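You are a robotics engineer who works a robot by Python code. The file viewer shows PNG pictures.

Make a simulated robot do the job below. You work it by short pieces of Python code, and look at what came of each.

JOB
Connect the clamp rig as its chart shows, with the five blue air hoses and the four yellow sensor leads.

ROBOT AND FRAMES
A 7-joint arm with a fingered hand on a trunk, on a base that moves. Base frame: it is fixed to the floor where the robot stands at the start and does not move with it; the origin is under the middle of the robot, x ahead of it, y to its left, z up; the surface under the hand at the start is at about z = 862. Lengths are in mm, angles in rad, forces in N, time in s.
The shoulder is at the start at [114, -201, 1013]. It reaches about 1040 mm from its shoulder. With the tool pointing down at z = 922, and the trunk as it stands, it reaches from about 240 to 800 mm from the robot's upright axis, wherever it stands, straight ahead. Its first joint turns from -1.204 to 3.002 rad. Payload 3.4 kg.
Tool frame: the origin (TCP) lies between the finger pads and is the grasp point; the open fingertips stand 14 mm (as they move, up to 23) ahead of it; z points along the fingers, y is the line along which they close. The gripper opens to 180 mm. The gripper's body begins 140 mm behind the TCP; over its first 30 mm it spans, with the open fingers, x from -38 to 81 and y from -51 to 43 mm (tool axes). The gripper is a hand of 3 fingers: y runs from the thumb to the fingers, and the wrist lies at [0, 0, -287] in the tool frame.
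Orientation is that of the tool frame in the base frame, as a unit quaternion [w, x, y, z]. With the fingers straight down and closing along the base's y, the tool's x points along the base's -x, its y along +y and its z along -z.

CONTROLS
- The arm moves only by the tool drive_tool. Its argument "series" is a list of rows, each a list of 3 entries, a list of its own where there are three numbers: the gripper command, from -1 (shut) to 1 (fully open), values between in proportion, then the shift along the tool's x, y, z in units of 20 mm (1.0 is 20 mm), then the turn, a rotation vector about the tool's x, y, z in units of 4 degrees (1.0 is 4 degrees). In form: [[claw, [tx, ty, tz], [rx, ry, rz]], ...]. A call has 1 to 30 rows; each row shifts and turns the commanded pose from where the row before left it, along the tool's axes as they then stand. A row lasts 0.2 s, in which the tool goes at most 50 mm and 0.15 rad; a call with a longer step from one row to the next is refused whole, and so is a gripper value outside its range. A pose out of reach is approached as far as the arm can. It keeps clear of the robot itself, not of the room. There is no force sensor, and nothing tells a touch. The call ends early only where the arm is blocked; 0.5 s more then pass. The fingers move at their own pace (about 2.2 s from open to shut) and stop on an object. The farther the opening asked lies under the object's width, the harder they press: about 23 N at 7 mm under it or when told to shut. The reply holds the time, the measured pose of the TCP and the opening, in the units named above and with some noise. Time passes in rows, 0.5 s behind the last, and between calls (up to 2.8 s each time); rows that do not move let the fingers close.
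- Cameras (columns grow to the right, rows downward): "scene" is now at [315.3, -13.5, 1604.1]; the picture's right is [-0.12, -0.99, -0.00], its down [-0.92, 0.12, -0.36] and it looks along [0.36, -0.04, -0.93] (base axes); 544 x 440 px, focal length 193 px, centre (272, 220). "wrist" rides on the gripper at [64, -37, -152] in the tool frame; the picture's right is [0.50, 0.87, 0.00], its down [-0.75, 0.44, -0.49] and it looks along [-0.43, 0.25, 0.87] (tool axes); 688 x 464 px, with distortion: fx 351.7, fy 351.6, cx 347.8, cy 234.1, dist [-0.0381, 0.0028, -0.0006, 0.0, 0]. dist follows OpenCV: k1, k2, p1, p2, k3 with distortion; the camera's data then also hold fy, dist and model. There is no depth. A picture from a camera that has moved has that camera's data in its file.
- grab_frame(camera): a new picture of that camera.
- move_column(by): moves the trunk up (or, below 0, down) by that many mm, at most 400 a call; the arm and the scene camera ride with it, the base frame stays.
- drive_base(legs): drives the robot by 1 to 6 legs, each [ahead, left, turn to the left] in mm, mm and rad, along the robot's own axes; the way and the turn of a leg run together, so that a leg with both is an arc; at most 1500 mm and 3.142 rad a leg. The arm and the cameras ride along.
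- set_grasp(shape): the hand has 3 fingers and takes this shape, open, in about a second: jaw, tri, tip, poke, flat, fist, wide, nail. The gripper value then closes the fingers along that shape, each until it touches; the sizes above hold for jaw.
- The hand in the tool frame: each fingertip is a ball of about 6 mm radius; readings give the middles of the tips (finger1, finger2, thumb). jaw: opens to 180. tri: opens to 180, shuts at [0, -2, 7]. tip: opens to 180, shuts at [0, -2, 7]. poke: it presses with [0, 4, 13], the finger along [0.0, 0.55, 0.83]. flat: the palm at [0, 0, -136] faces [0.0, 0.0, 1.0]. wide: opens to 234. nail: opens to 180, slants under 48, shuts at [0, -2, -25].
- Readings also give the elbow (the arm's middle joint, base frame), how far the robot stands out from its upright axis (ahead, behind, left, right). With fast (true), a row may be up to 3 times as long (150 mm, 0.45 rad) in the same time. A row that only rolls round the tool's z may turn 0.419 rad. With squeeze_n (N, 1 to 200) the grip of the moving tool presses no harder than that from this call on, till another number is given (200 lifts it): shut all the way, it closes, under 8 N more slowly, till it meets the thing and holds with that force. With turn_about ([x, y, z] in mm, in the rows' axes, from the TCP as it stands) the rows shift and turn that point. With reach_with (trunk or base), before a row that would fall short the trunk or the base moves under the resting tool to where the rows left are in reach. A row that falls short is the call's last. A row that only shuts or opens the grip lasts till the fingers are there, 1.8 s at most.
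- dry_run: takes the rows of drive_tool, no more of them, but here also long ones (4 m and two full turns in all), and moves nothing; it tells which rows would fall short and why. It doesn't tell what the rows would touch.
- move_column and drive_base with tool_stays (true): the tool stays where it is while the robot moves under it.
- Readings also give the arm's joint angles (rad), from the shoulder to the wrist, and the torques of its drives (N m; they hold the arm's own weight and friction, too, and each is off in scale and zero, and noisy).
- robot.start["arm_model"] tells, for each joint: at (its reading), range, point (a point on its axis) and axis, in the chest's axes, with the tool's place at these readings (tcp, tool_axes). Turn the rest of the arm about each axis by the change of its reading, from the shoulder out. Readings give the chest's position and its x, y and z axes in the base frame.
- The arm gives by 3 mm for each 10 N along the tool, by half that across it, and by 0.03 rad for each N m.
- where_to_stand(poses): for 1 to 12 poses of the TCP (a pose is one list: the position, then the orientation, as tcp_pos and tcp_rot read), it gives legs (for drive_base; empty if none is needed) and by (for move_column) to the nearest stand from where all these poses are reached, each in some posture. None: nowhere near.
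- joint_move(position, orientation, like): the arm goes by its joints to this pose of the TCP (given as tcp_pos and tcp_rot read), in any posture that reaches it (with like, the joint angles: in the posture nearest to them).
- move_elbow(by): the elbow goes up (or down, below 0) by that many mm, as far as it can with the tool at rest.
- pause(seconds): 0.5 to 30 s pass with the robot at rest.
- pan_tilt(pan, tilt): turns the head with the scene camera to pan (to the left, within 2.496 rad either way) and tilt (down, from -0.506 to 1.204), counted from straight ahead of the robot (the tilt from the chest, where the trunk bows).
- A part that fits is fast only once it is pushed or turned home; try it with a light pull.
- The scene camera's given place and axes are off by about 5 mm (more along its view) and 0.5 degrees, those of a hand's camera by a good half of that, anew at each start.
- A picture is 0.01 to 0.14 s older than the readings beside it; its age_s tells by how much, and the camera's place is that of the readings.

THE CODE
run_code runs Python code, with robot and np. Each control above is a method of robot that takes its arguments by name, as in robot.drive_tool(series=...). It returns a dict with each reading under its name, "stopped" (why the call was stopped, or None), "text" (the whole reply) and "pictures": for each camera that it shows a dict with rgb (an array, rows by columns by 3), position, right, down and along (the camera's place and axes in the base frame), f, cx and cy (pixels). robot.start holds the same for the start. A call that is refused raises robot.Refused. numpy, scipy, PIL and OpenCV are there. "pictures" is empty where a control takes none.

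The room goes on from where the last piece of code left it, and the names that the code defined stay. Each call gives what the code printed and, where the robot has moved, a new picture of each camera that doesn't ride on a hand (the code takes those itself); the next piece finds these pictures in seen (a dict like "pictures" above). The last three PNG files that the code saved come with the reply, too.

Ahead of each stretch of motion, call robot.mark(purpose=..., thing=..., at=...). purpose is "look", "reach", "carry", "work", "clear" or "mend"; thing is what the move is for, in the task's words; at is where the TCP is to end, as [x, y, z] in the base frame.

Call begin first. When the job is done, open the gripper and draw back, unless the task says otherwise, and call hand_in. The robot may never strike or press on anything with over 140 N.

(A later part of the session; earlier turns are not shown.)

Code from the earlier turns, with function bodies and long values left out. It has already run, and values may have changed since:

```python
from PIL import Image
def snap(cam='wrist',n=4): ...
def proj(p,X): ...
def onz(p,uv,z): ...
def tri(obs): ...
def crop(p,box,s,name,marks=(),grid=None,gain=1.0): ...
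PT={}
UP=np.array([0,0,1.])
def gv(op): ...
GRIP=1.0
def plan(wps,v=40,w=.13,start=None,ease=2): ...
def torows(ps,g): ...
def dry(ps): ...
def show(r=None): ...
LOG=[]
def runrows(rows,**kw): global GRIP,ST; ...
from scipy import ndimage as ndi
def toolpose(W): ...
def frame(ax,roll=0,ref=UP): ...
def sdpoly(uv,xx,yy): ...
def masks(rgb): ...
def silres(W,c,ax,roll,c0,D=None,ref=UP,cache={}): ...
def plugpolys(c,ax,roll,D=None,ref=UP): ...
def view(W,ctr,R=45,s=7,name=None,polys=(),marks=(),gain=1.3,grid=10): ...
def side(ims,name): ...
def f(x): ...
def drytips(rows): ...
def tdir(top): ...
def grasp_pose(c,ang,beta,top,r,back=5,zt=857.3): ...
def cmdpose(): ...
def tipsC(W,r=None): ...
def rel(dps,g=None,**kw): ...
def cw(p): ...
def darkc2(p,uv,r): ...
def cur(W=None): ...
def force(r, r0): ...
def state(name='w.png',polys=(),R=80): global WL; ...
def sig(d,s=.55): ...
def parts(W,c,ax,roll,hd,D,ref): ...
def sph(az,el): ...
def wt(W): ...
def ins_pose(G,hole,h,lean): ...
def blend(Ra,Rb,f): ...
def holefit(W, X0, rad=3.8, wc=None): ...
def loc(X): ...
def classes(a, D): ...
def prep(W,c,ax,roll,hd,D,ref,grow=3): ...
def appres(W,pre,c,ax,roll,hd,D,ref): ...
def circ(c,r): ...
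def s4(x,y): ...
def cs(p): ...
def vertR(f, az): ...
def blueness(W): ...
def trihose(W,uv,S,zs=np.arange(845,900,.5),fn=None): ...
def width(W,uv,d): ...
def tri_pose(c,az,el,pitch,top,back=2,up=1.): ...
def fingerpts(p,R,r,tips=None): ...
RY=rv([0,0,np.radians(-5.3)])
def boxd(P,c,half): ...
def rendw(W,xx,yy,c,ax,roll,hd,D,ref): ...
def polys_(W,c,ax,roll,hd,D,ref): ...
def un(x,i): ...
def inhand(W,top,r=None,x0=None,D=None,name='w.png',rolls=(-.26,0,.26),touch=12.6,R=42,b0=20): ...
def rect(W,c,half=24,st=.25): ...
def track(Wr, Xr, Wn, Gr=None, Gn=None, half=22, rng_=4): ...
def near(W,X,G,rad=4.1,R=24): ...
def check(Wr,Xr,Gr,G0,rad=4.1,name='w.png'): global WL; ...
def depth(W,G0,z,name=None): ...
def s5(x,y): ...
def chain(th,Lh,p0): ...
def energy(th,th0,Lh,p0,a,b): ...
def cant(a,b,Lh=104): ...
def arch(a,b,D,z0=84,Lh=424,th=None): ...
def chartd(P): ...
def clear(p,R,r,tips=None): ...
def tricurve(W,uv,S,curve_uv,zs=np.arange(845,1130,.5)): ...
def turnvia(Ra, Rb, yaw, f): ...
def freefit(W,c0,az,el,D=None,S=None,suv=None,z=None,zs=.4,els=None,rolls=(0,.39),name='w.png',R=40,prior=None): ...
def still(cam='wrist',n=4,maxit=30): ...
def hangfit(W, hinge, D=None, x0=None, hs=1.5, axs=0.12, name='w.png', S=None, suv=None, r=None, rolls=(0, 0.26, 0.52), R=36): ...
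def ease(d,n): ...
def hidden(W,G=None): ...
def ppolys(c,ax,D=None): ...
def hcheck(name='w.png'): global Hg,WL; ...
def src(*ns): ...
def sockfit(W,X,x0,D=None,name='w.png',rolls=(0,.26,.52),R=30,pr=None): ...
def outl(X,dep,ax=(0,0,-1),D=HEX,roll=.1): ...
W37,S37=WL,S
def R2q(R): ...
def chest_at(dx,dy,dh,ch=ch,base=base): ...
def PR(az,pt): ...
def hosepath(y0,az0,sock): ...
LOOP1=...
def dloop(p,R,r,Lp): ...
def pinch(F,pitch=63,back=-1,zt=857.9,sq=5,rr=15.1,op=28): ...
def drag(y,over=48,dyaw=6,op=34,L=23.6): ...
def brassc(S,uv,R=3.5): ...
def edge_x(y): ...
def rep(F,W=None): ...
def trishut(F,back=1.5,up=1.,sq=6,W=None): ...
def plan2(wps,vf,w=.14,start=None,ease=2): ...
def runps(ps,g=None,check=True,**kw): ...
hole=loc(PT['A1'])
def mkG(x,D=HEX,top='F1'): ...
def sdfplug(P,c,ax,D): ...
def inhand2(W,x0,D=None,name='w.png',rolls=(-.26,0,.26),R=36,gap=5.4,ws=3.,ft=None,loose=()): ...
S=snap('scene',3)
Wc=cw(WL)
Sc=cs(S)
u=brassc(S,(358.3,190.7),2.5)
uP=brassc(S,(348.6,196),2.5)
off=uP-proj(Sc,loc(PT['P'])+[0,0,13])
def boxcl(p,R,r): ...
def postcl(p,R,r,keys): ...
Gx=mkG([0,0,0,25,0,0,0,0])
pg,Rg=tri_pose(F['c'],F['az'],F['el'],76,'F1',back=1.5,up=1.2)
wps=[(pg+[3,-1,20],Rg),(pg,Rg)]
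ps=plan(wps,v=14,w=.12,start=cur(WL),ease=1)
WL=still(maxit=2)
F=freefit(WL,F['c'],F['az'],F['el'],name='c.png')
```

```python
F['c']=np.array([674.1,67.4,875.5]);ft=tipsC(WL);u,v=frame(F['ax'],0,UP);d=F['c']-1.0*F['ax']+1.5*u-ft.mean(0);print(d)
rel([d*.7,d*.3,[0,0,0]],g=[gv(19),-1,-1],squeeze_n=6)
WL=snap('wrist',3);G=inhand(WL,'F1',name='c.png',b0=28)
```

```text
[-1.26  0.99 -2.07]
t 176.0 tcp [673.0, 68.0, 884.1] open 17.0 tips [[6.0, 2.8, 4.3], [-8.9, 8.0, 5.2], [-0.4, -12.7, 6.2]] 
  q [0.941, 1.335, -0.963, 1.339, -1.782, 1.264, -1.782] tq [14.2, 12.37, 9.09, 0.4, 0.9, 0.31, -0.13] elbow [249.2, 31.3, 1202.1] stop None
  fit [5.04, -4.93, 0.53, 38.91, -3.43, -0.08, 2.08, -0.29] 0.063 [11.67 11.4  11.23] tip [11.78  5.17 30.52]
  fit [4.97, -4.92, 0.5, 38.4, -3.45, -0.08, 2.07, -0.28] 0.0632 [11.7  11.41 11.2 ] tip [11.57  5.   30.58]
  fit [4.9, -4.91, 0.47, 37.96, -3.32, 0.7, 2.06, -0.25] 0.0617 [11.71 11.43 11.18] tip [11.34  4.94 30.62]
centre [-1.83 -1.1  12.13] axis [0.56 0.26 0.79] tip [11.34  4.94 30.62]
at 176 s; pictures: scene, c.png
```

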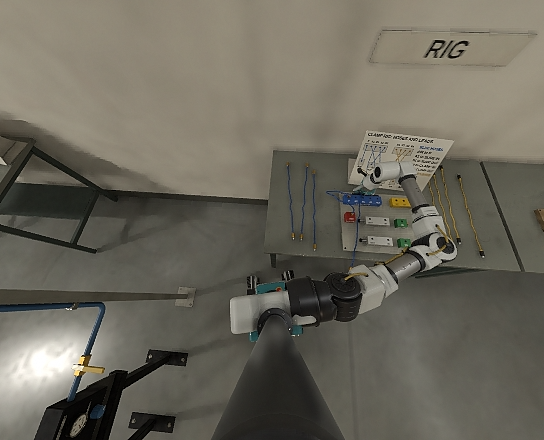

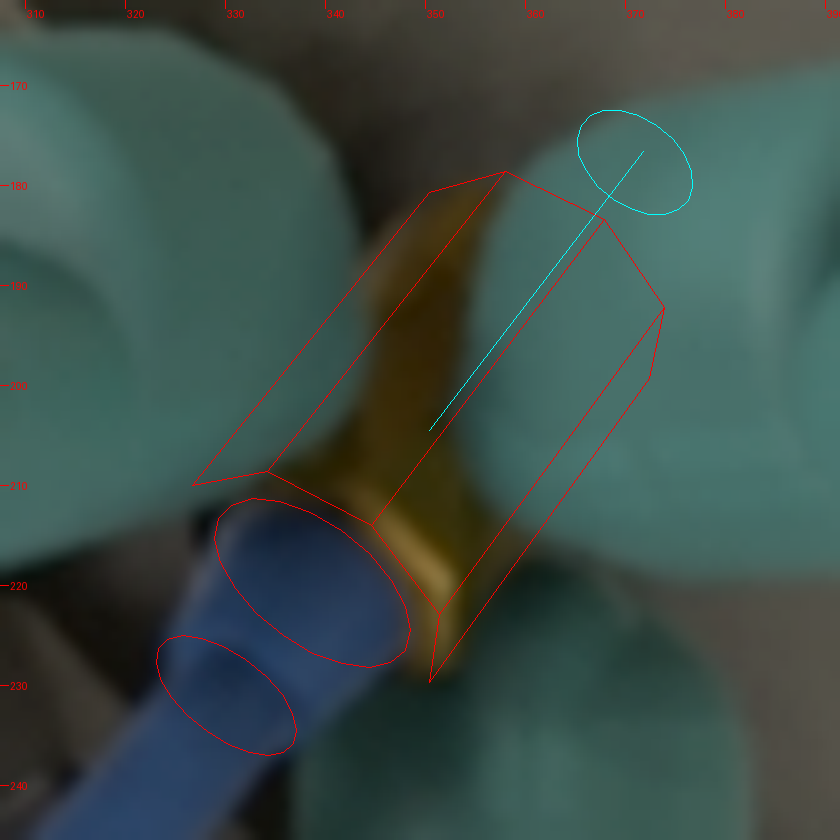

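```python
a,Ra=toolpose(WL);print('plug in pinch',a+Ra@G['c'],Ra@G['ax'],tipsC(WL))
rel([[0,0,0]],g=gv(25))
WL=still(maxit=3);F=freefit(WL,[673.3,67.4,874.4],-13,-42,name='c.png');print(F['c'],F['az'],F['el']);rep(F);print(tipsC(WL))
```

```text
plug in pinch [673.26  66.87 870.85] [ 0.78 -0.12 -0.61] [[679.78  65.93 880.57]
 [667.62  56.43 877.17]
 [669.9   78.65 875.52]]
t 177.1 tcp [672.6, 68.5, 884.0] open 23.1 tips [[9.0, 4.4, 3.6], [-11.6, 11.1, 5.5], [0.3, -16.1, 6.1]] 
  q [0.939, 1.333, -0.963, 1.339, -1.78, 1.262, -1.782] tq [14.78, 14.24, 9.96, 0.58, 0.82, 0.17, -0.17] elbow [249.2, 31.3, 1202.1] stop None
  fit [673.49, 67.03, 873.3, -12.71, -41.78, -0.26, 0.63, -0.34] 0.0529
  fit [673.49, 67.03, 873.3, -12.7, -41.77, 0.53, 0.63, -0.34] 0.0529
[673.49  67.03 873.3 ] -12.7036159648204 -41.76993892438254
along [ 1.7 -4.8 -6.2] dist [12.6 15.5 14.5] centre off [ 0.47  0.16 -4.17]
[[683.04  65.51 881.51]
 [666.24  52.82 876.08]
 [669.77  82.27 874.8 ]]
at 177 s; pictures: scene, c.png
```

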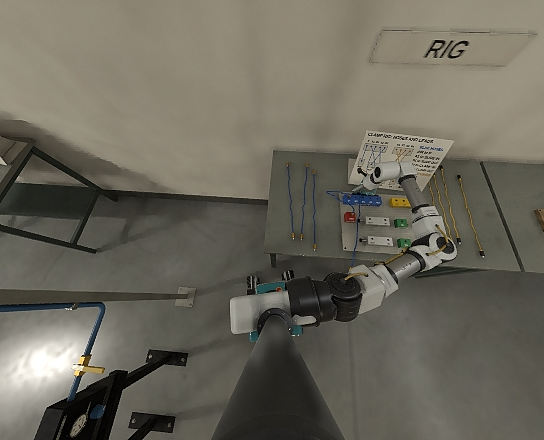

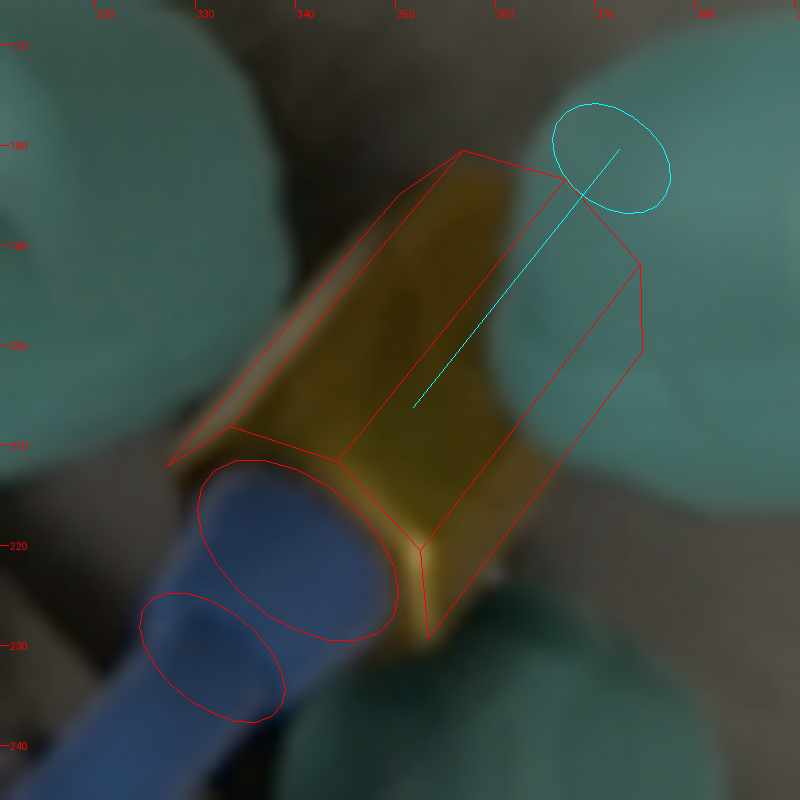

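```python
WL=still(maxit=3);S=snap('scene',3);print(WL['d'])
Image.fromarray(WL['rgb']).resize((1376,928),Image.LANCZOS).save('b.png')
crop(S,(320,140,420,240),9,'c.png',gain=1.3)
for l in LOG[-8:]: print(l['time_s'],l['opening'],l['fingertips'])
```

```text
1.6236747102324784
165.2 11.8 [[11.1, 6.1, 6.5], [-9.5, 4.6, 7.4], [0.3, -9.8, 7.3]]
165.9 11.8 [[11.1, 6.1, 6.5], [-9.5, 4.6, 7.4], [0.3, -9.8, 7.3]]
166.4 11.8 [[12.1, 6.9, 7.2], [-9.5, 4.6, 7.4], [0.3, -9.8, 7.3]]
167.6 19.2 [[12.2, 8.3, 6.5], [-13.8, 9.3, 7.1], [0.4, -15.9, 7.1]]
172.8 35.3 [[19.7, 11.4, 7.4], [-20.3, 11.7, 7.0], [-0.1, -22.8, 6.9]]
174.6 25.3 [[16.0, 8.0, 7.5], [-16.5, 10.5, 7.1], [0.1, -19.9, 7.6]]
176.0 17.0 [[6.0, 2.8, 4.3], [-8.9, 8.0, 5.2], [-0.4, -12.7, 6.2]]
177.1 23.1 [[9.0, 4.4, 3.6], [-11.6, 11.1, 5.5], [0.3, -16.1, 6.1]]
at 177 s; pictures: b.png, c.png
```

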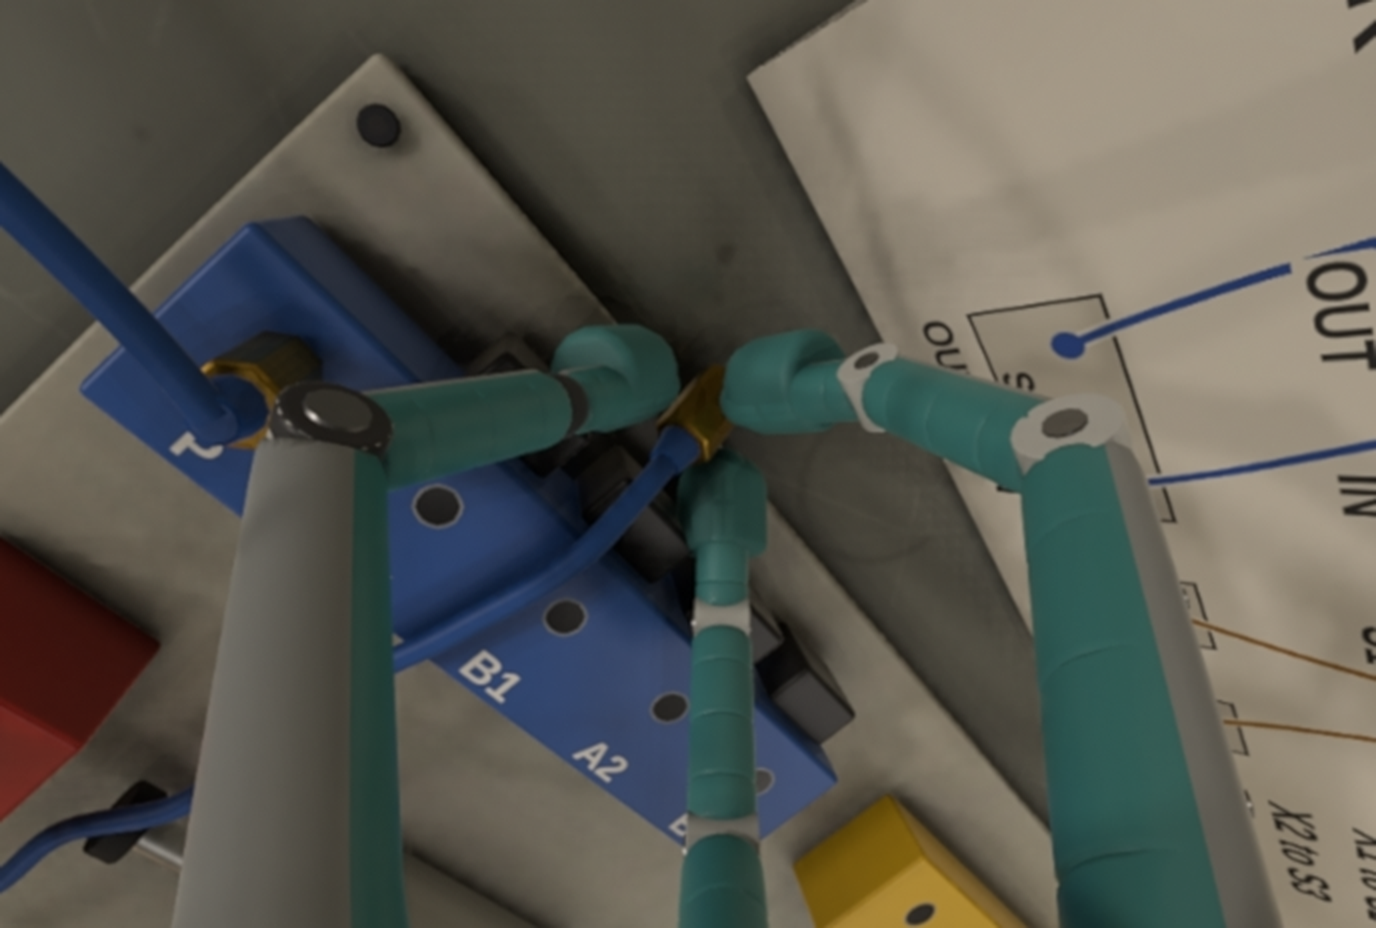

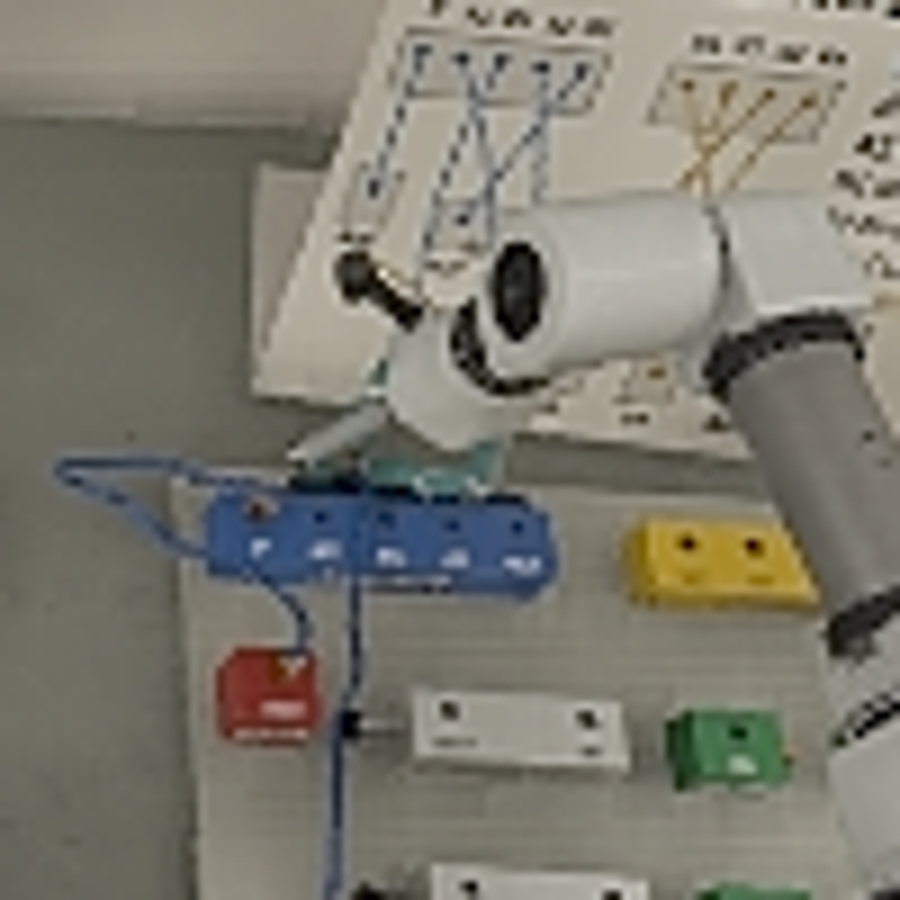

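```python
Sc=cs(S);print(onz(Sc,(353.6,259),854),onz(Sc,(354,250),865))
p0,R0=cur(WL);cg=np.array([245,140,835.]);pg,Rg=tri_pose(cg,178,-35,70,'F1')
wps=[(p0-R0[:,2]*50,R0),((600,60,1030),turnvia(R0,Rg,-169,.2)),((430,60,1040),turnvia(R0,Rg,-169,.6)),((270,120,980),turnvia(R0,Rg,-169,.95)),(pg+[0,0,45],Rg)]
ps=plan(wps,w=.145,start=(p0,R0));print(len(ps),dry(ps));print([dloop(p,R,22,LOOP1) for p,R in ps]);print([clear(p,R,22) for p,R in ps[-4:]])
```

```text
[284.43 155.96 854.  ] [329.04 150.5  865.  ]
25 every row is in reach
fingertips at the last pose, as now bent (base frame): [[238.0, 140.0, 889.0], [252.0, 155.0, 882.0], [254.0, 126.0, 881.0]]
[49.0, 53.0, 61.0, 78.0, 97.0, 101.0, 102.0, 99.0, 96.0, 94.0, 93.0, 94.0, 97.0, 101.0, 107.0, 115.0, 125.0, 136.0, 148.0, 160.0, 175.0, 179.0, 180.0, 174.0, 168.0]
[{}, {}, {}, {}]
at 177 s; pictures: scene
```

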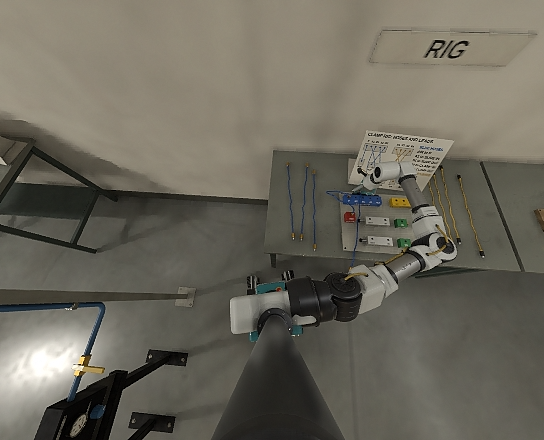

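```python
cg=np.array([250,160,835.]);pg,Rg=tri_pose(cg,175,-35,70,'F1')
wps=[(p0-R0[:,2]*50,R0),((600,60,1030),turnvia(R0,Rg,-172,.2)),((430,70,1040),turnvia(R0,Rg,-172,.6)),((275,140,980),turnvia(R0,Rg,-172,.95)),(pg+[0,0,42],Rg)]
ps=plan(wps,w=.145,start=(p0,R0));THING='second blue hose, plug for SLIDE IN'
robot.mark(purpose='reach',thing=THING,at=pg.tolist())
runps(ps,g=lambda f:gv(28+min(1,f*3)*14))
WL=still(maxit=2);S=snap('scene',3);print(WL['d'])
Image.fromarray(WL['rgb']).resize((1376,928),Image.LANCZOS).save('b.png')
crop(S,(310,160,410,290),8,'c.png',gain=1.3)
```

```text
t 183.4 tcp [255.3, 158.8, 887.7] open 40.3 tips [[22.9, 14.1, 8.5], [-23.1, 13.4, 7.0], [0.1, -27.1, 6.5]] 
  q [0.944, 1.911, -1.414, 2.164, -1.506, 1.386, 1.484] tq [2.57, 11.69, 7.21, -0.41, 0.67, 0.41, -0.15] elbow [72.1, 2.6, 1326.0] stop None
  rows 25 err [ 1.75 -0.89  1.87] [-0.33 -0.04  0.28]
4.208063763010017
at 183 s; pictures: scene, b.png, c.png
```

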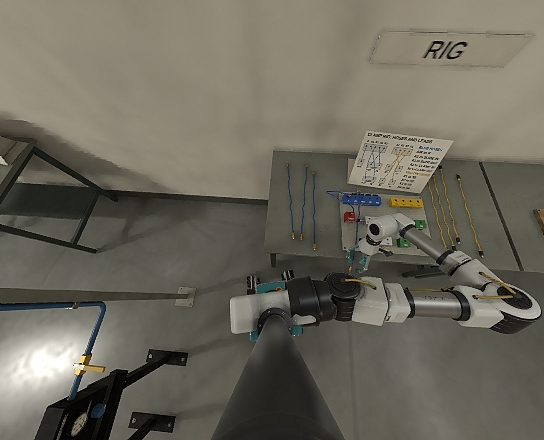

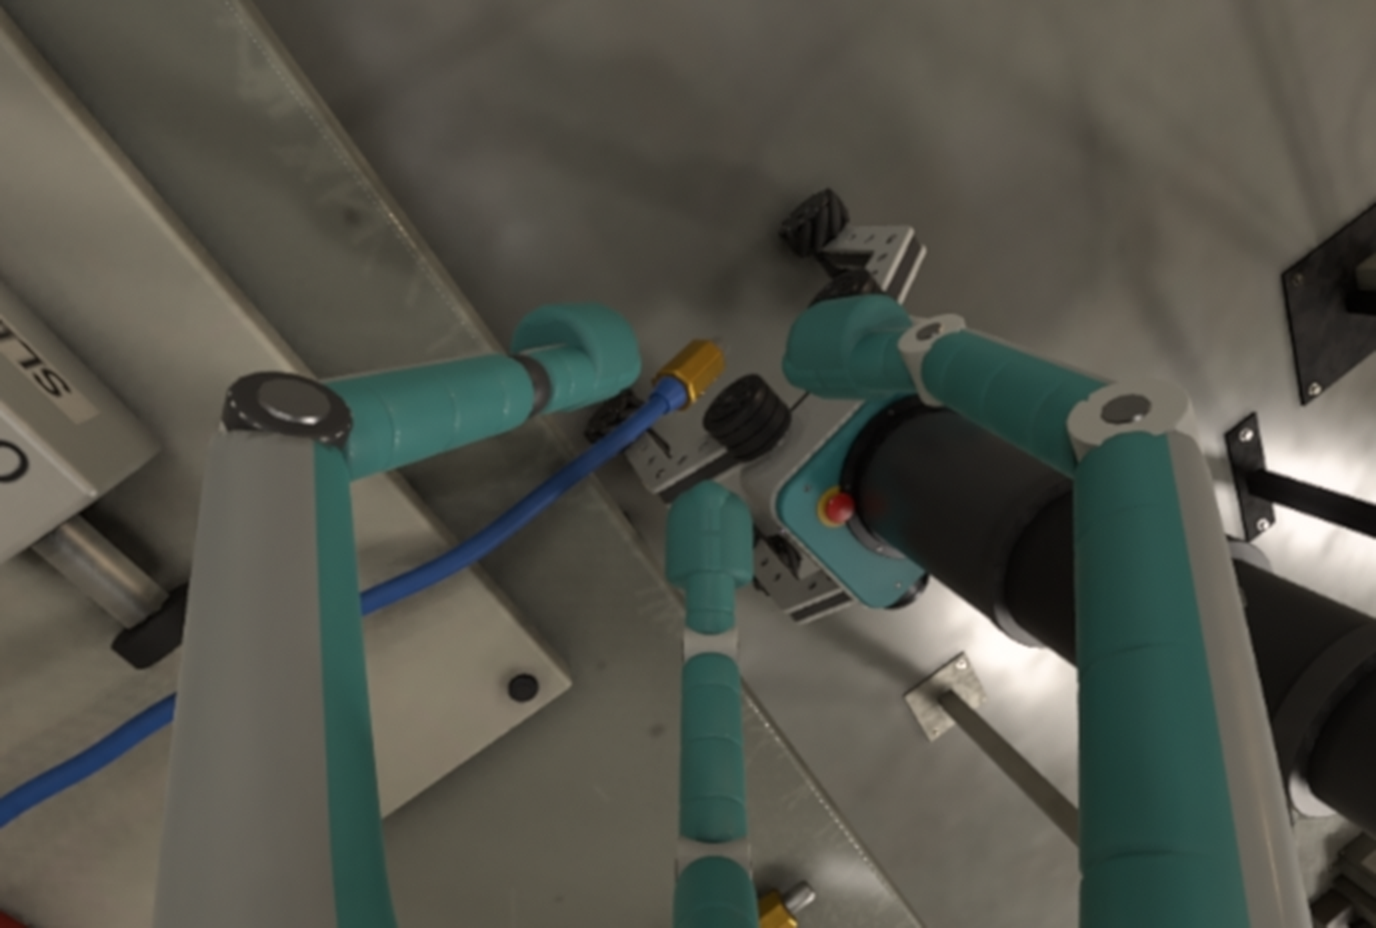

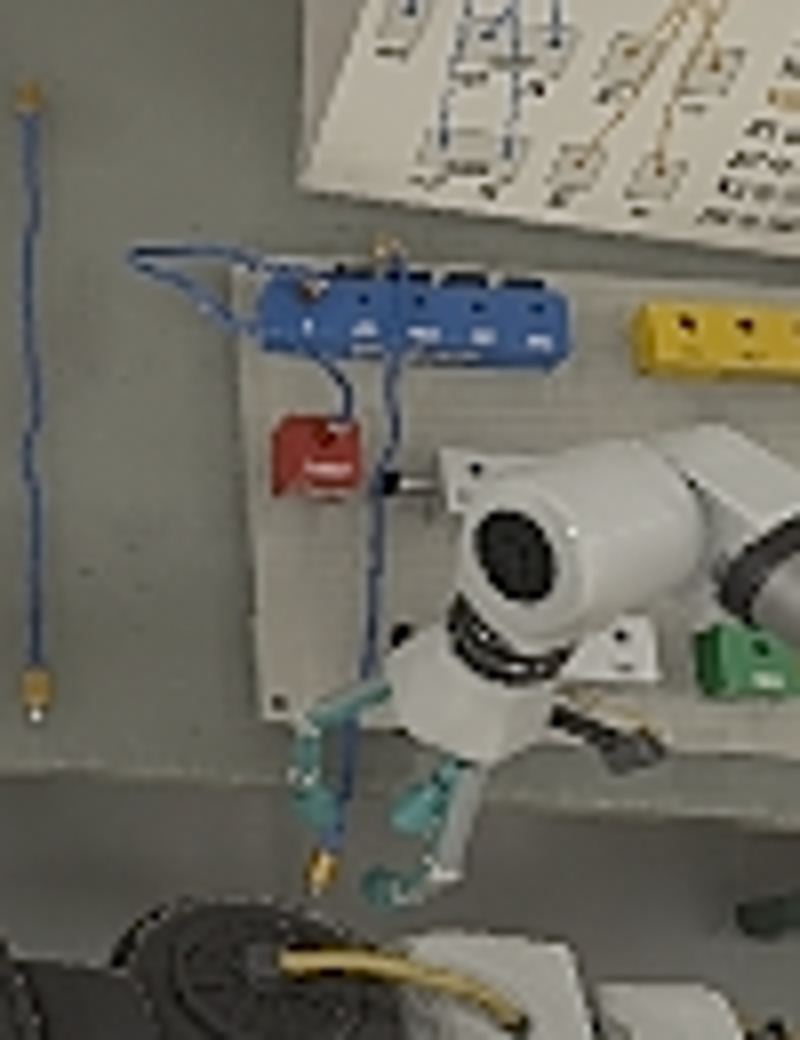

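```python
Wc=cw(WL);Sc=cs(S);W42=WL
u=brassc(S,(350.2,268.6));n3=np.array([356.4,352.3,858.3]);off=brassc(S,proj(Sc,n3))-proj(Sc,n3);X3,e=tri([(Wc,(346,185)),(Sc,u-off)]);print(X3,e)
F=freefit(WL,X3,170,-35,name='c.png');print(F['c'],F['az'],F['el'],'hinge',F['c']-F['ax']*19.9,edge_x(F['c'][1]))
for pt in (54,58,62,66,70):
    pg,Rg=tri_pose(F['c'],F['az'],F['el'],pt,'F1',back=0,up=.5);print(pt,pg,clear(pg,Rg,21))
```

```text
[241.95 167.53 816.68] [1.046139790502788, 1.0461397905027974]
  fit [244.36, 168.87, 814.23, 168.22, -38.53, 0.2, 0.59, -0.27] 0.0317
  fit [244.36, 168.87, 814.24, 168.22, -38.53, 0.2, 0.57, -0.26] 0.0318
[244.36 168.87 814.23] 168.222130941345 -38.52829261878542 hinge [259.6  165.69 826.63] 292.72530428479246
54 [248.25 168.05 820.53] {'table': -9.2, 'plate': -4.3}
58 [247.84 168.14 820.81] {'table': -9.1, 'plate': 1.9}
62 [247.41 168.23 821.07] {'table': -9.0, 'plate': 8.0}
66 [246.96 168.32 821.29] {'table': -8.2, 'plate': 13.9}
70 [246.5  168.42 821.48] {'table': -5.5, 'plate': 19.7}
at 183 s; pictures: c.png
```

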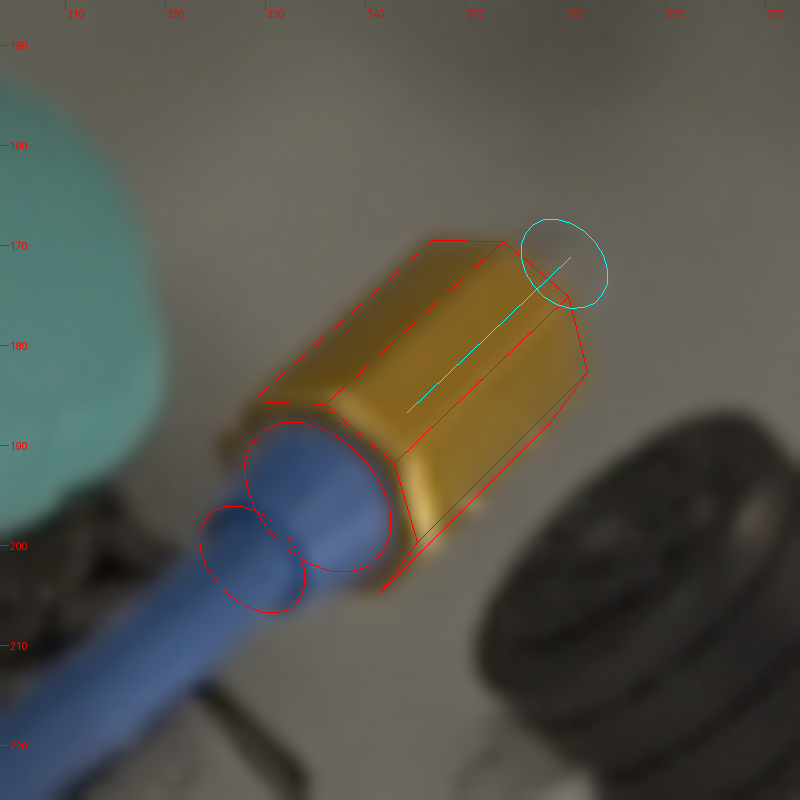

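```python
view(Wc,(290,240),70,6,'a.png',polys=[(np.array([[edge_x(y),y,851] for y in range(60,300,10)]),'red'),(np.array([[edge_x(y),y,826] for y in range(60,300,10)]),'cyan')],gain=1.8)
view(Wc,(170,70),70,6,'b.png',polys=[(np.array([[edge_x(y),y,851] for y in range(30,300,10)]),'red'),(np.array([[edge_x(y),y,826] for y in range(30,300,10)]),'cyan')],gain=1.8)
for az in (168,176):
  for pt in (72,76,80,84):
    pg,Rg=tri_pose(F['c']+[0,0,1],az,F['el'],pt,'F1',back=0,up=0);print(az,pt,pg,clear(pg,Rg,20),clear(pg,Rg,13.5))
```

```text
168 72 [246.56 168.4  822.17] {'table': -3.3, 'plate': 22.8} {'table': -0.4, 'plate': 24.7}
168 76 [246.08 168.5  822.31] {'table': 0.5} {'table': 3.3}
168 80 [245.6  168.6  822.42] {'table': 3.8} {'table': 6.9}
168 84 [245.1  168.71 822.49] {'table': 7.2} {'table': 10.3}
176 72 [246.61 168.71 822.17] {'table': 1.5} {'table': 3.8}
176 76 [246.12 168.74 822.31] {'table': 5.0} {'table': 7.5}
176 80 [245.62 168.78 822.42] {'table': 8.8} {'table': 11.2}
176 84 [245.12 168.81 822.49] {'table': 12.1} {'table': 14.7}
at 183 s; pictures: a.png, b.png
```

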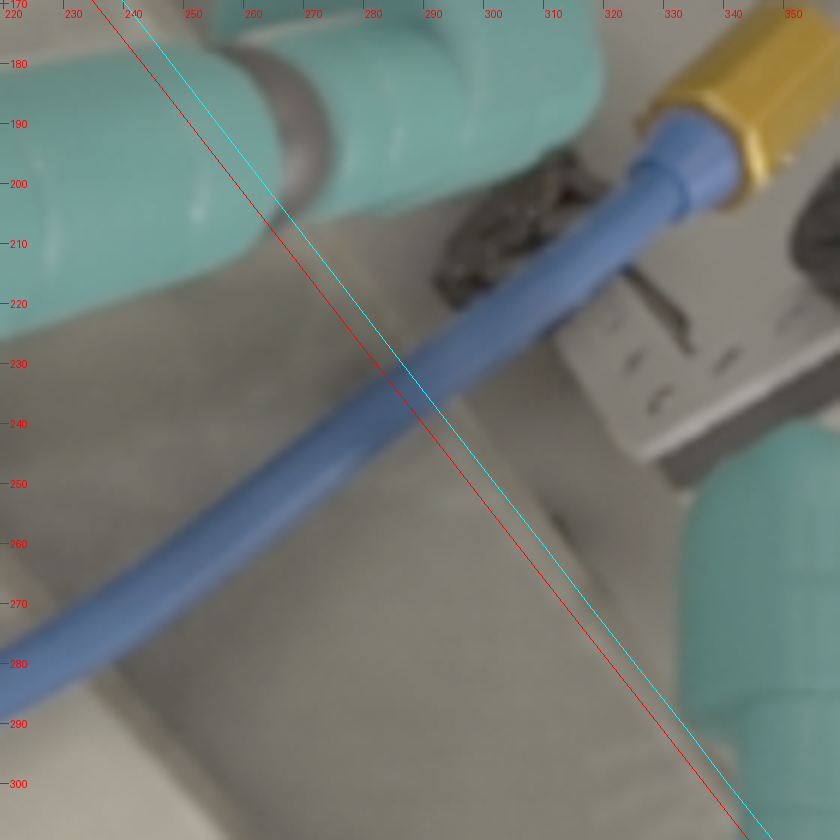

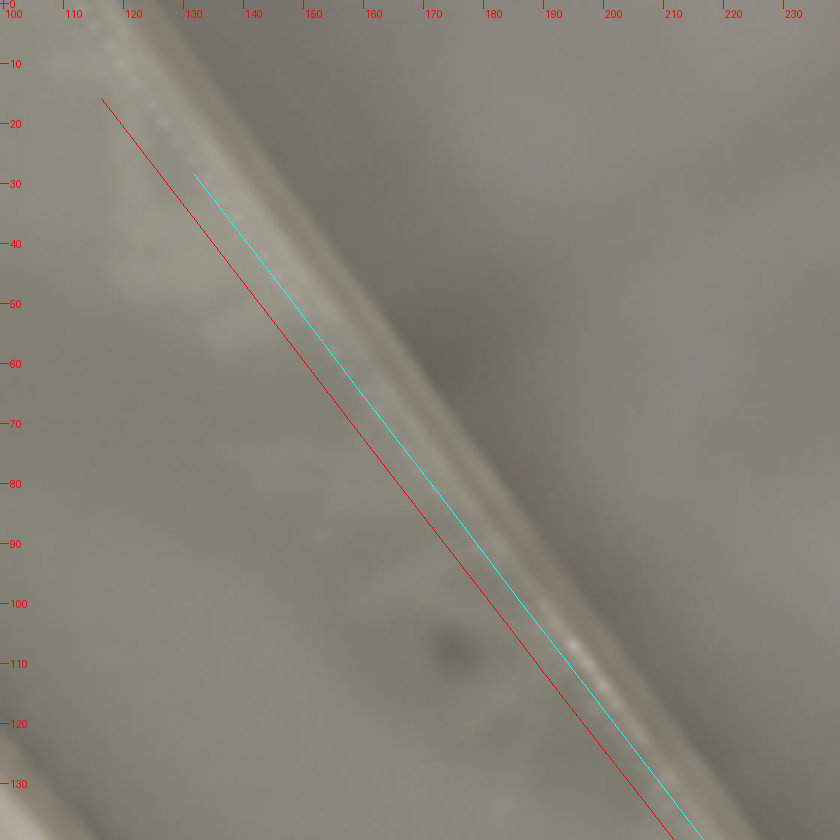

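```python
def edge_x(y): return 274.6+0.076*(y+26)
c=np.array([243.8,168.5,815.3]);pg,Rg=tri_pose(c,174,F['el'],78,'F1',back=0.5,up=0);print(clear(pg,Rg,20.5))
ps=plan([(pg+[-5,0,26],Rg),(pg,Rg)],v=18,w=.12,start=cur(WL),ease=1);print([clear(p,R,21) for p,R in ps])
runps(ps,g=gv(30))
WL=still(maxit=2);F=freefit(WL,c,F['az'],F['el'],name='c.png');print(F['c'],F['az'],F['el']);rep(F);print(tri([(cw(W42),proj(cw(W42),[244.36,168.87,814.23])),(cw(WL),proj(cw(WL),F['c']))]))
```

```text
{'table': 2.9}
[{}, {}, {'table': 20.9}, {'table': 14.4}, {'table': 6.9}, {'table': 2.7}]
t 185.7 tcp [244.2, 169.8, 822.0] open 30.0 tips [[18.6, 10.7, 6.8], [-18.2, 9.8, 7.5], [-0.2, -21.6, 5.8]] 
  q [0.892, 1.913, -1.569, 2.217, -1.691, 1.086, 1.581] tq [1.47, 12.38, 6.12, 0.56, 0.58, 0.31, -0.11] elbow [72.1, 2.6, 1326.0] stop None
  rows 5 err [-1.5   1.5  -0.75] [-0.05  0.17  0.16]
  fit [244.6, 168.58, 819.07, 168.73, -39.31, 0.04, -0.28, 0.15] 0.0554
  fit [244.6, 167.37, 821.61, 168.28, -40.55, 0.34, -0.42, 0.24] 0.0495
[244.6  167.37 821.61] 168.2838950491167 -40.552678478358615
along [17.2 -0.3 -4.6] dist [13.  23.1 20.9] centre off [ 0.29 -1.03  5.74]
(array([244.84, 167.24, 820.59]), [0.5422356614676098, 0.5422356614675115])
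at 186 s; pictures: scene, c.png
```

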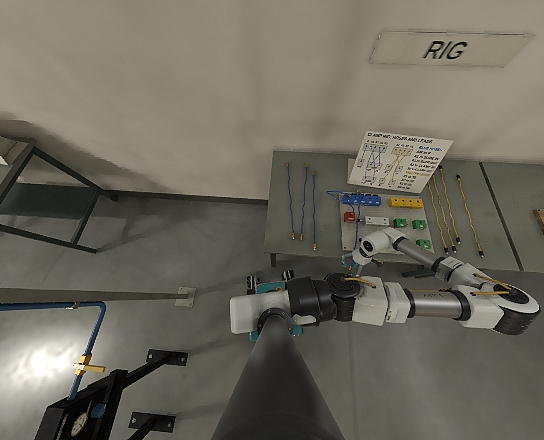

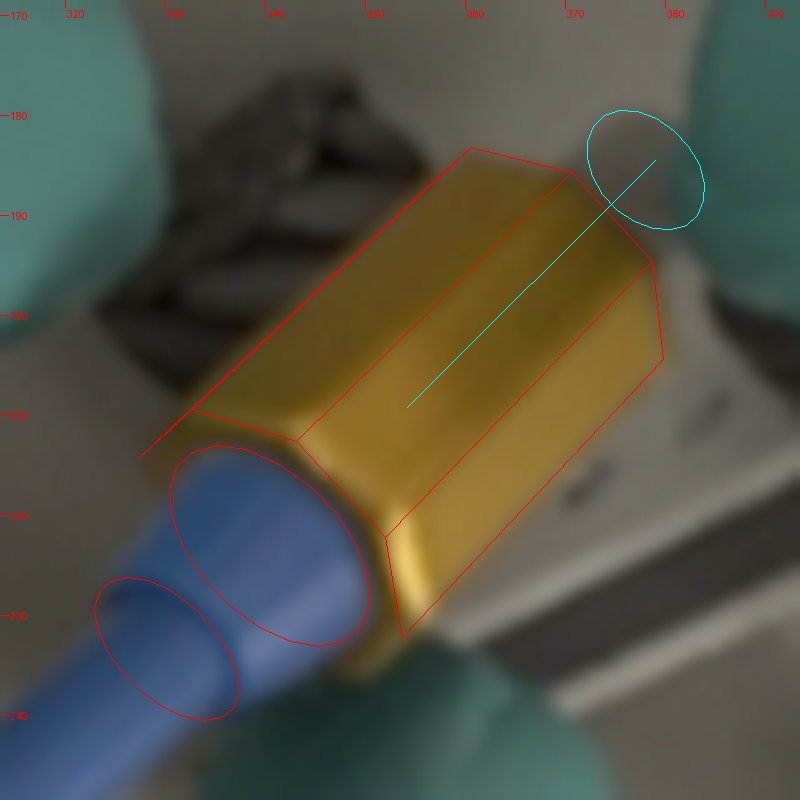

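```python
c=np.array([244.7,167.5,821.]);pg,Rg=tri_pose(c,173,F['el'],74,'F1',back=0.5,up=0);print(clear(pg,Rg,20.5),clear(pg,Rg,14))
ps=plan([(pg,Rg)],v=5,w=.06,start=cur(WL),ease=1);rows=torows(ps,GRIP);rows[-1][0]=-1;rows+=[[-1,[0,0,0],[0,0,0]]]*2
runrows(rows,squeeze_n=6);show()
WL=snap('wrist',3);G=inhand(WL,'F1',name='c.png',b0=28)
```

```text
{'table': 0.5} {'table': 3.5}
t 187.2 tcp [246.3, 167.3, 829.4] open 13.1 tips [[8.6, 5.3, 7.2], [-12.7, 7.8, 7.2], [-0.5, -10.8, 6.9]] 
  q [0.892, 1.881, -1.538, 2.169, -1.618, 1.164, 1.56] tq [2.71, 12.53, 6.47, 0.79, 0.67, 0.44, -0.1] elbow [81.5, 4.4, 1322.5] stop None
  fit [1.4, -1.71, 0.77, 26.55, 5.43, -0.29, -0.3, 0.22] 0.0539 [11.77 11.69 11.41] tip [ 5.13  8.31 29.95]
  fit [2.04, -1.75, 0.96, 29.13, 5.07, 0.25, -0.23, 0.23] 0.0588 [11.6  11.46 11.58] tip [ 6.21  9.05 30.06]
  fit [1.4, -1.71, 0.77, 26.55, 5.43, 0.5, -0.3, 0.22] 0.054 [11.77 11.69 11.41] tip [ 5.13  8.31 29.95]
centre [-2.81  1.16  9.03] axis [0.34 0.3  0.89] tip [ 5.13  8.31 29.95]
at 187 s; pictures: scene, c.png
```

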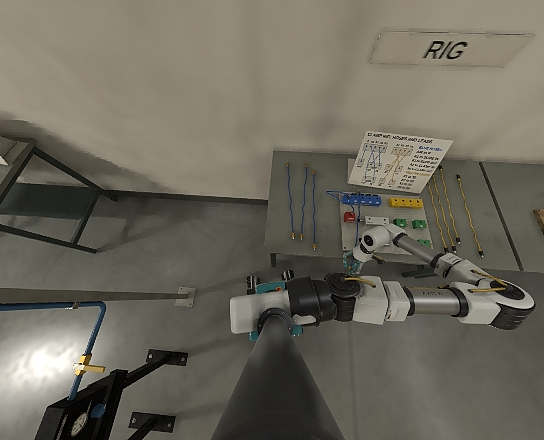

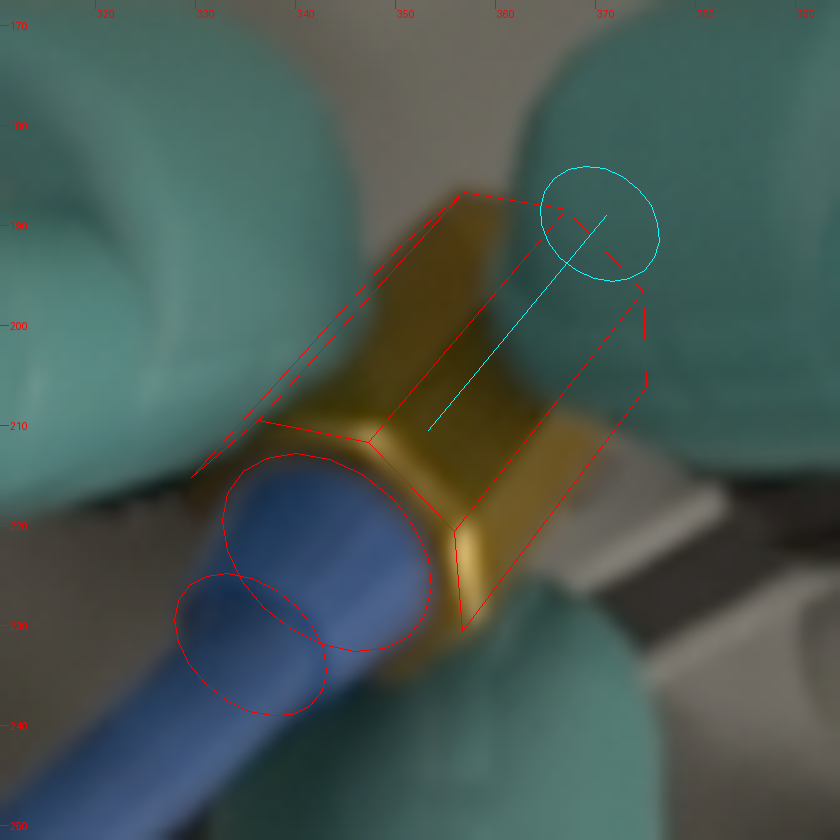

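```python
hole=loc(PT['SIN']);pi,Ri=ins_pose(G,hole,14,195);p0,R0=cur(WL)
wps=[(p0+[5,-5,90],blend(R0,Ri,.25)),((290,70,985),blend(R0,Ri,.7)),(pi+[-12,8,45],Ri),(pi,Ri)]
ps=plan2(wps,lambda p,f:np.interp(np.linalg.norm(p-pi),[0,100],[14,36]),start=(p0,R0));print(len(ps),clear(pi-[0,0,26],Ri,14))
robot.mark(purpose='carry',thing=THING,at=pi.tolist())
runps(ps)
WL=still(maxit=2);S=snap('scene',2);print(WL['d'])
G=inhand(WL,'F1',name='c.png',x0=G['x'])
Image.fromarray(WL['rgb']).resize((1376,928),Image.LANCZOS).save('a.png');crop(S,(310,160,410,290),8,'b.png',gain=1.3)
```

```text
14 {'slide': -0.0}
t 190.2 tcp [366.7, -22.0, 940.4] open 13.2 tips [[8.4, 5.3, 7.0], [-13.3, 8.0, 7.0], [-0.5, -10.8, 6.9]] 
  q [1.414, 2.339, -1.723, 1.923, -1.344, 0.819, 0.391] tq [-5.67, 3.97, 9.45, -0.88, 0.8, -0.2, -0.09] elbow [-100.0, 61.7, 1298.3] stop None
  rows 13 err [-1.64 -0.8  -1.56] [-0.1   0.12 -0.39]
13.34680751388035
  fit [2.28, -1.29, 1.45, 24.11, 4.13, -0.35, -0.01, 0.05] 0.0487 [11.73 11.57 12.41] tip [ 4.6   8.39 30.84]
centre [-2.84  2.14  9.45] axis [0.32 0.27 0.91] tip [ 4.6   8.39 30.84]
at 190 s; pictures: scene, c.png, a.png, b.png
```

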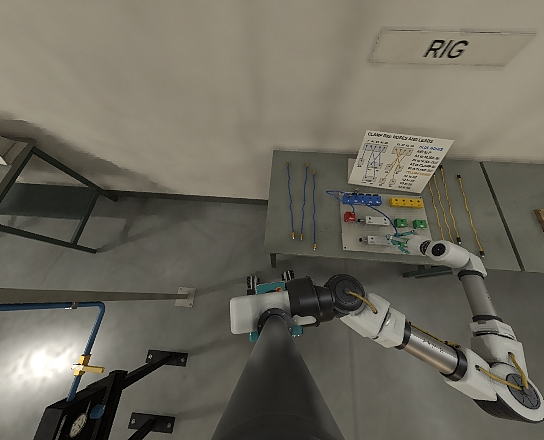

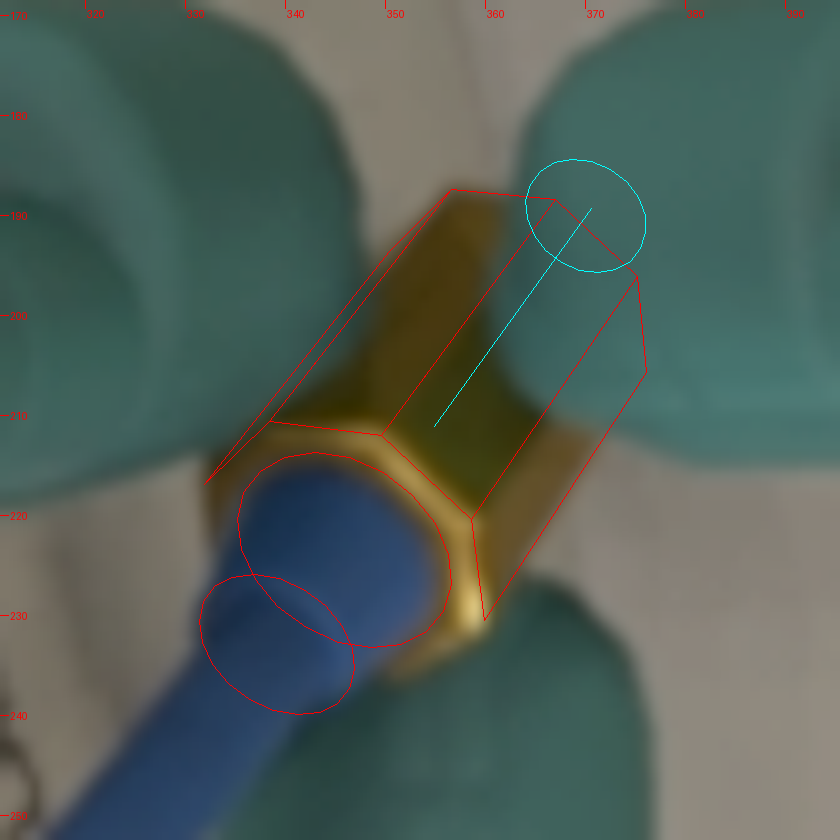

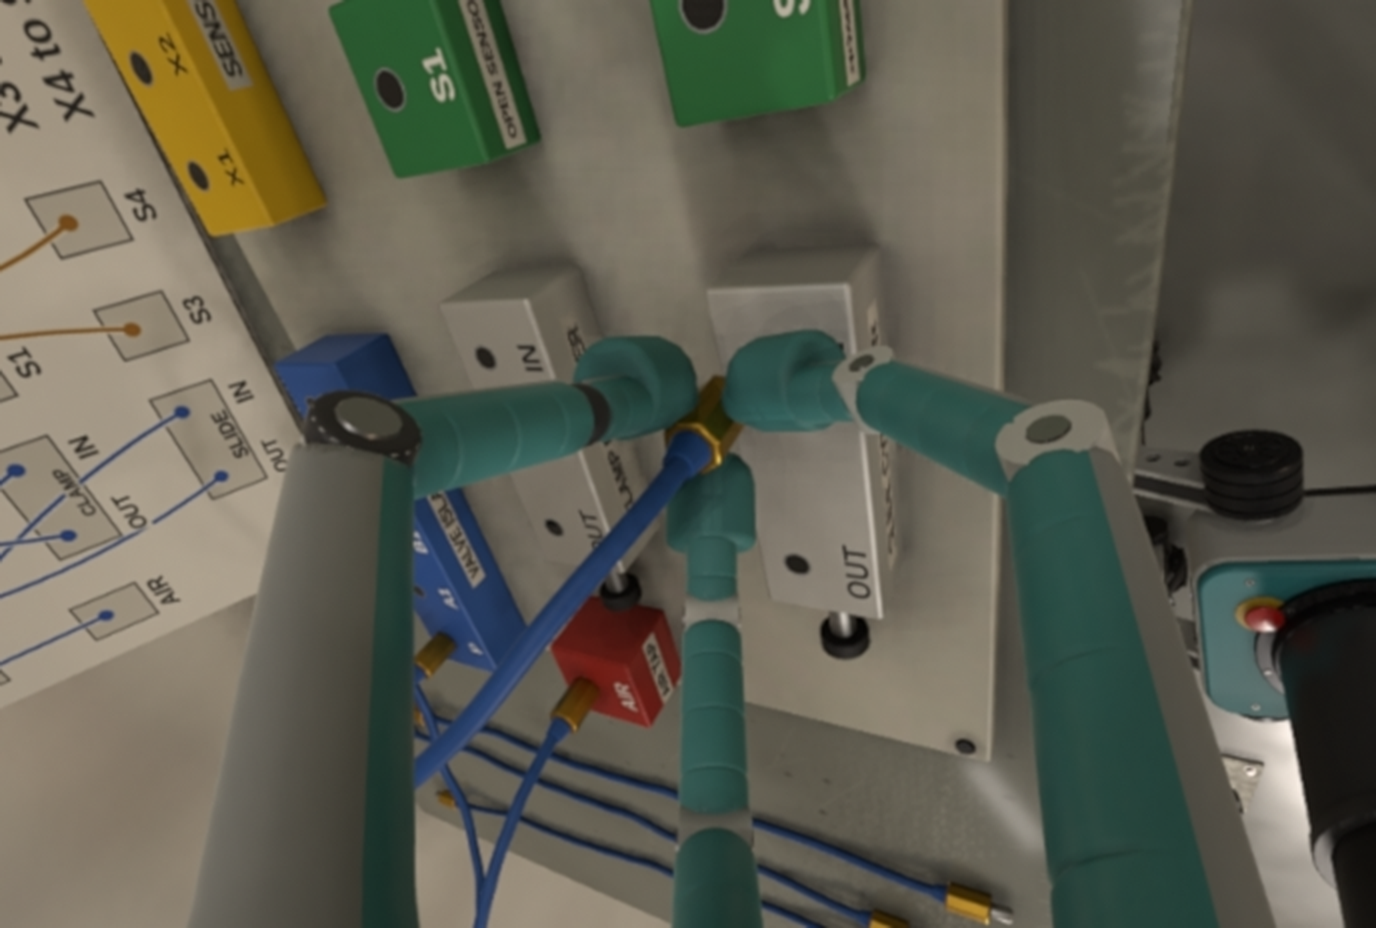

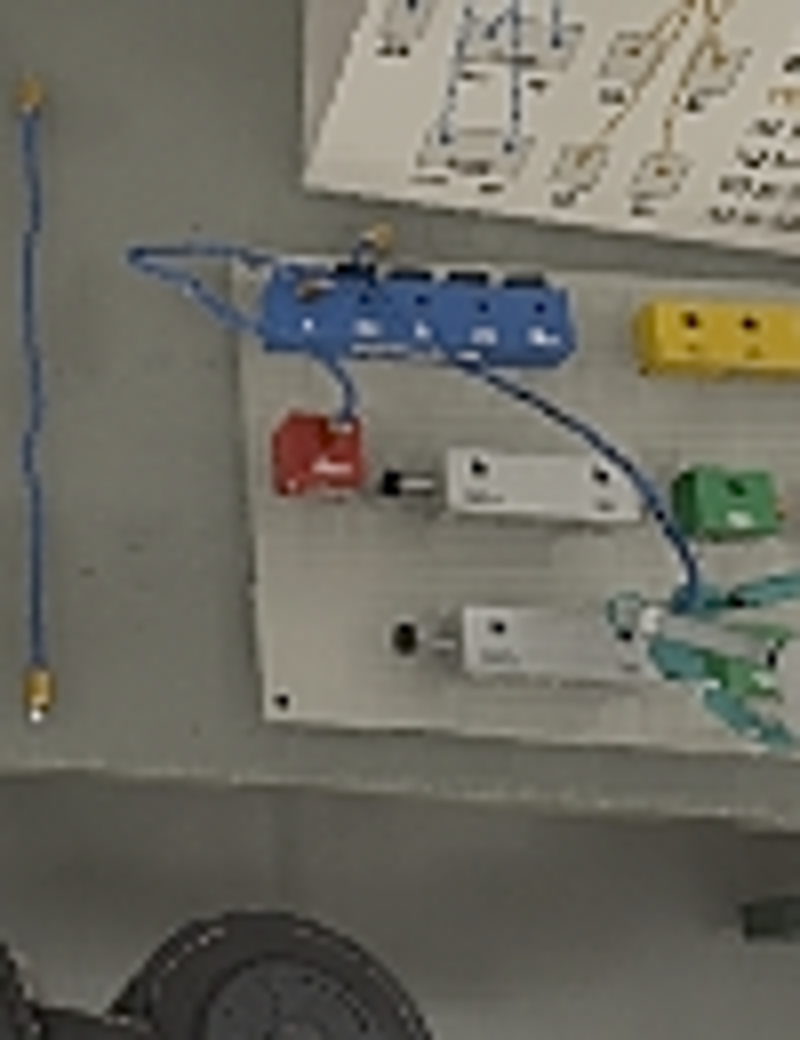

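```python
SOCK=['P','A1','B1','A2','B2','AIR','COUT','CIN','SOUT','SIN','X1','X2','X3','X4','S1','S2','S3','S4'];USED={'P','AIR'}
def seen_holes(W,G=None,verbose=True,maxd=200,ctr=None):
    Wc=cw(W);br,te,bl=masks(W['rgb']);hid=hidden(W,G);out={}
    for k in SOCK:
        if k in USED: continue
        X0=loc(PT[k]);rad=4.1 if k[0] not in 'XS' or k in('SIN','SOUT') else 5.2
        if ctr is not None and np.linalg.norm(X0-ctr)>maxd: continue
        if (X0-Wc['position'])@np.array(Wc['along'])<50: continue
        uv=proj(Wc,circ(X0,rad+2.5))
        if (uv.min(0)<3).any() or (uv.max(0)>[684,460]).any() or hid[uv[:,1].round().astype(int),uv[:,0].round().astype(int)].any(): continue
        try: X,r,n,u=holefit(W,X0,rad)
        except Exception: continue
        g=W['rgb'].astype(float).mean(2);con=ndi.map_coordinates(g,proj(Wc,circ(X,r+.8)).T[::-1],order=1).mean()-ndi.map_coordinates(g,proj(Wc,circ(X,r-1.5)).T[::-1],order=1).mean()
        if n>=30 and abs(r-rad)<.8 and con>12: out[k]=X
        if verbose: print('   ',k,(X-X0)[:2],round(r,2),n,round(con),'ok' if k in out else 'no')
    return out
WL=snap('wrist',4);G=inhand(WL,'F1',name=None,x0=G['x'])
Hs=seen_holes(WL,G,ctr=hole,maxd=280)
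a,Ra=toolpose(WL);print('tip',a+Ra@G['tip'],'axis',Ra@G['ax'],hole)
```

```text
fit [2.29, -1.3, 1.45, 24.14, 4.14, -0.35, 0.01, 0.05] 0.0488 [11.74 11.57 12.41] tip [ 4.61  8.4  30.84]
centre [-2.84  2.14  9.46] axis [0.32 0.27 0.91] tip [ 4.61  8.4  30.84]
    B2 [-1.07  1.51] 5.13 13 9 no
    COUT [0.43 0.98] 4.18 36 54 ok
    CIN [0.42 1.02] 4.25 36 63 ok
    SOUT [0.53 1.11] 4.4 36 78 ok
    X1 [-0.16  1.  ] 5.18 36 50 ok
    X2 [-0.14  1.41] 5.16 36 51 ok
tip [374.75 -16.78 909.17] axis [ 0.04 -0.01 -1.  ] [373.54 -18.32 897.03]
at 190 s; pictures: none, as the robot has not moved
```

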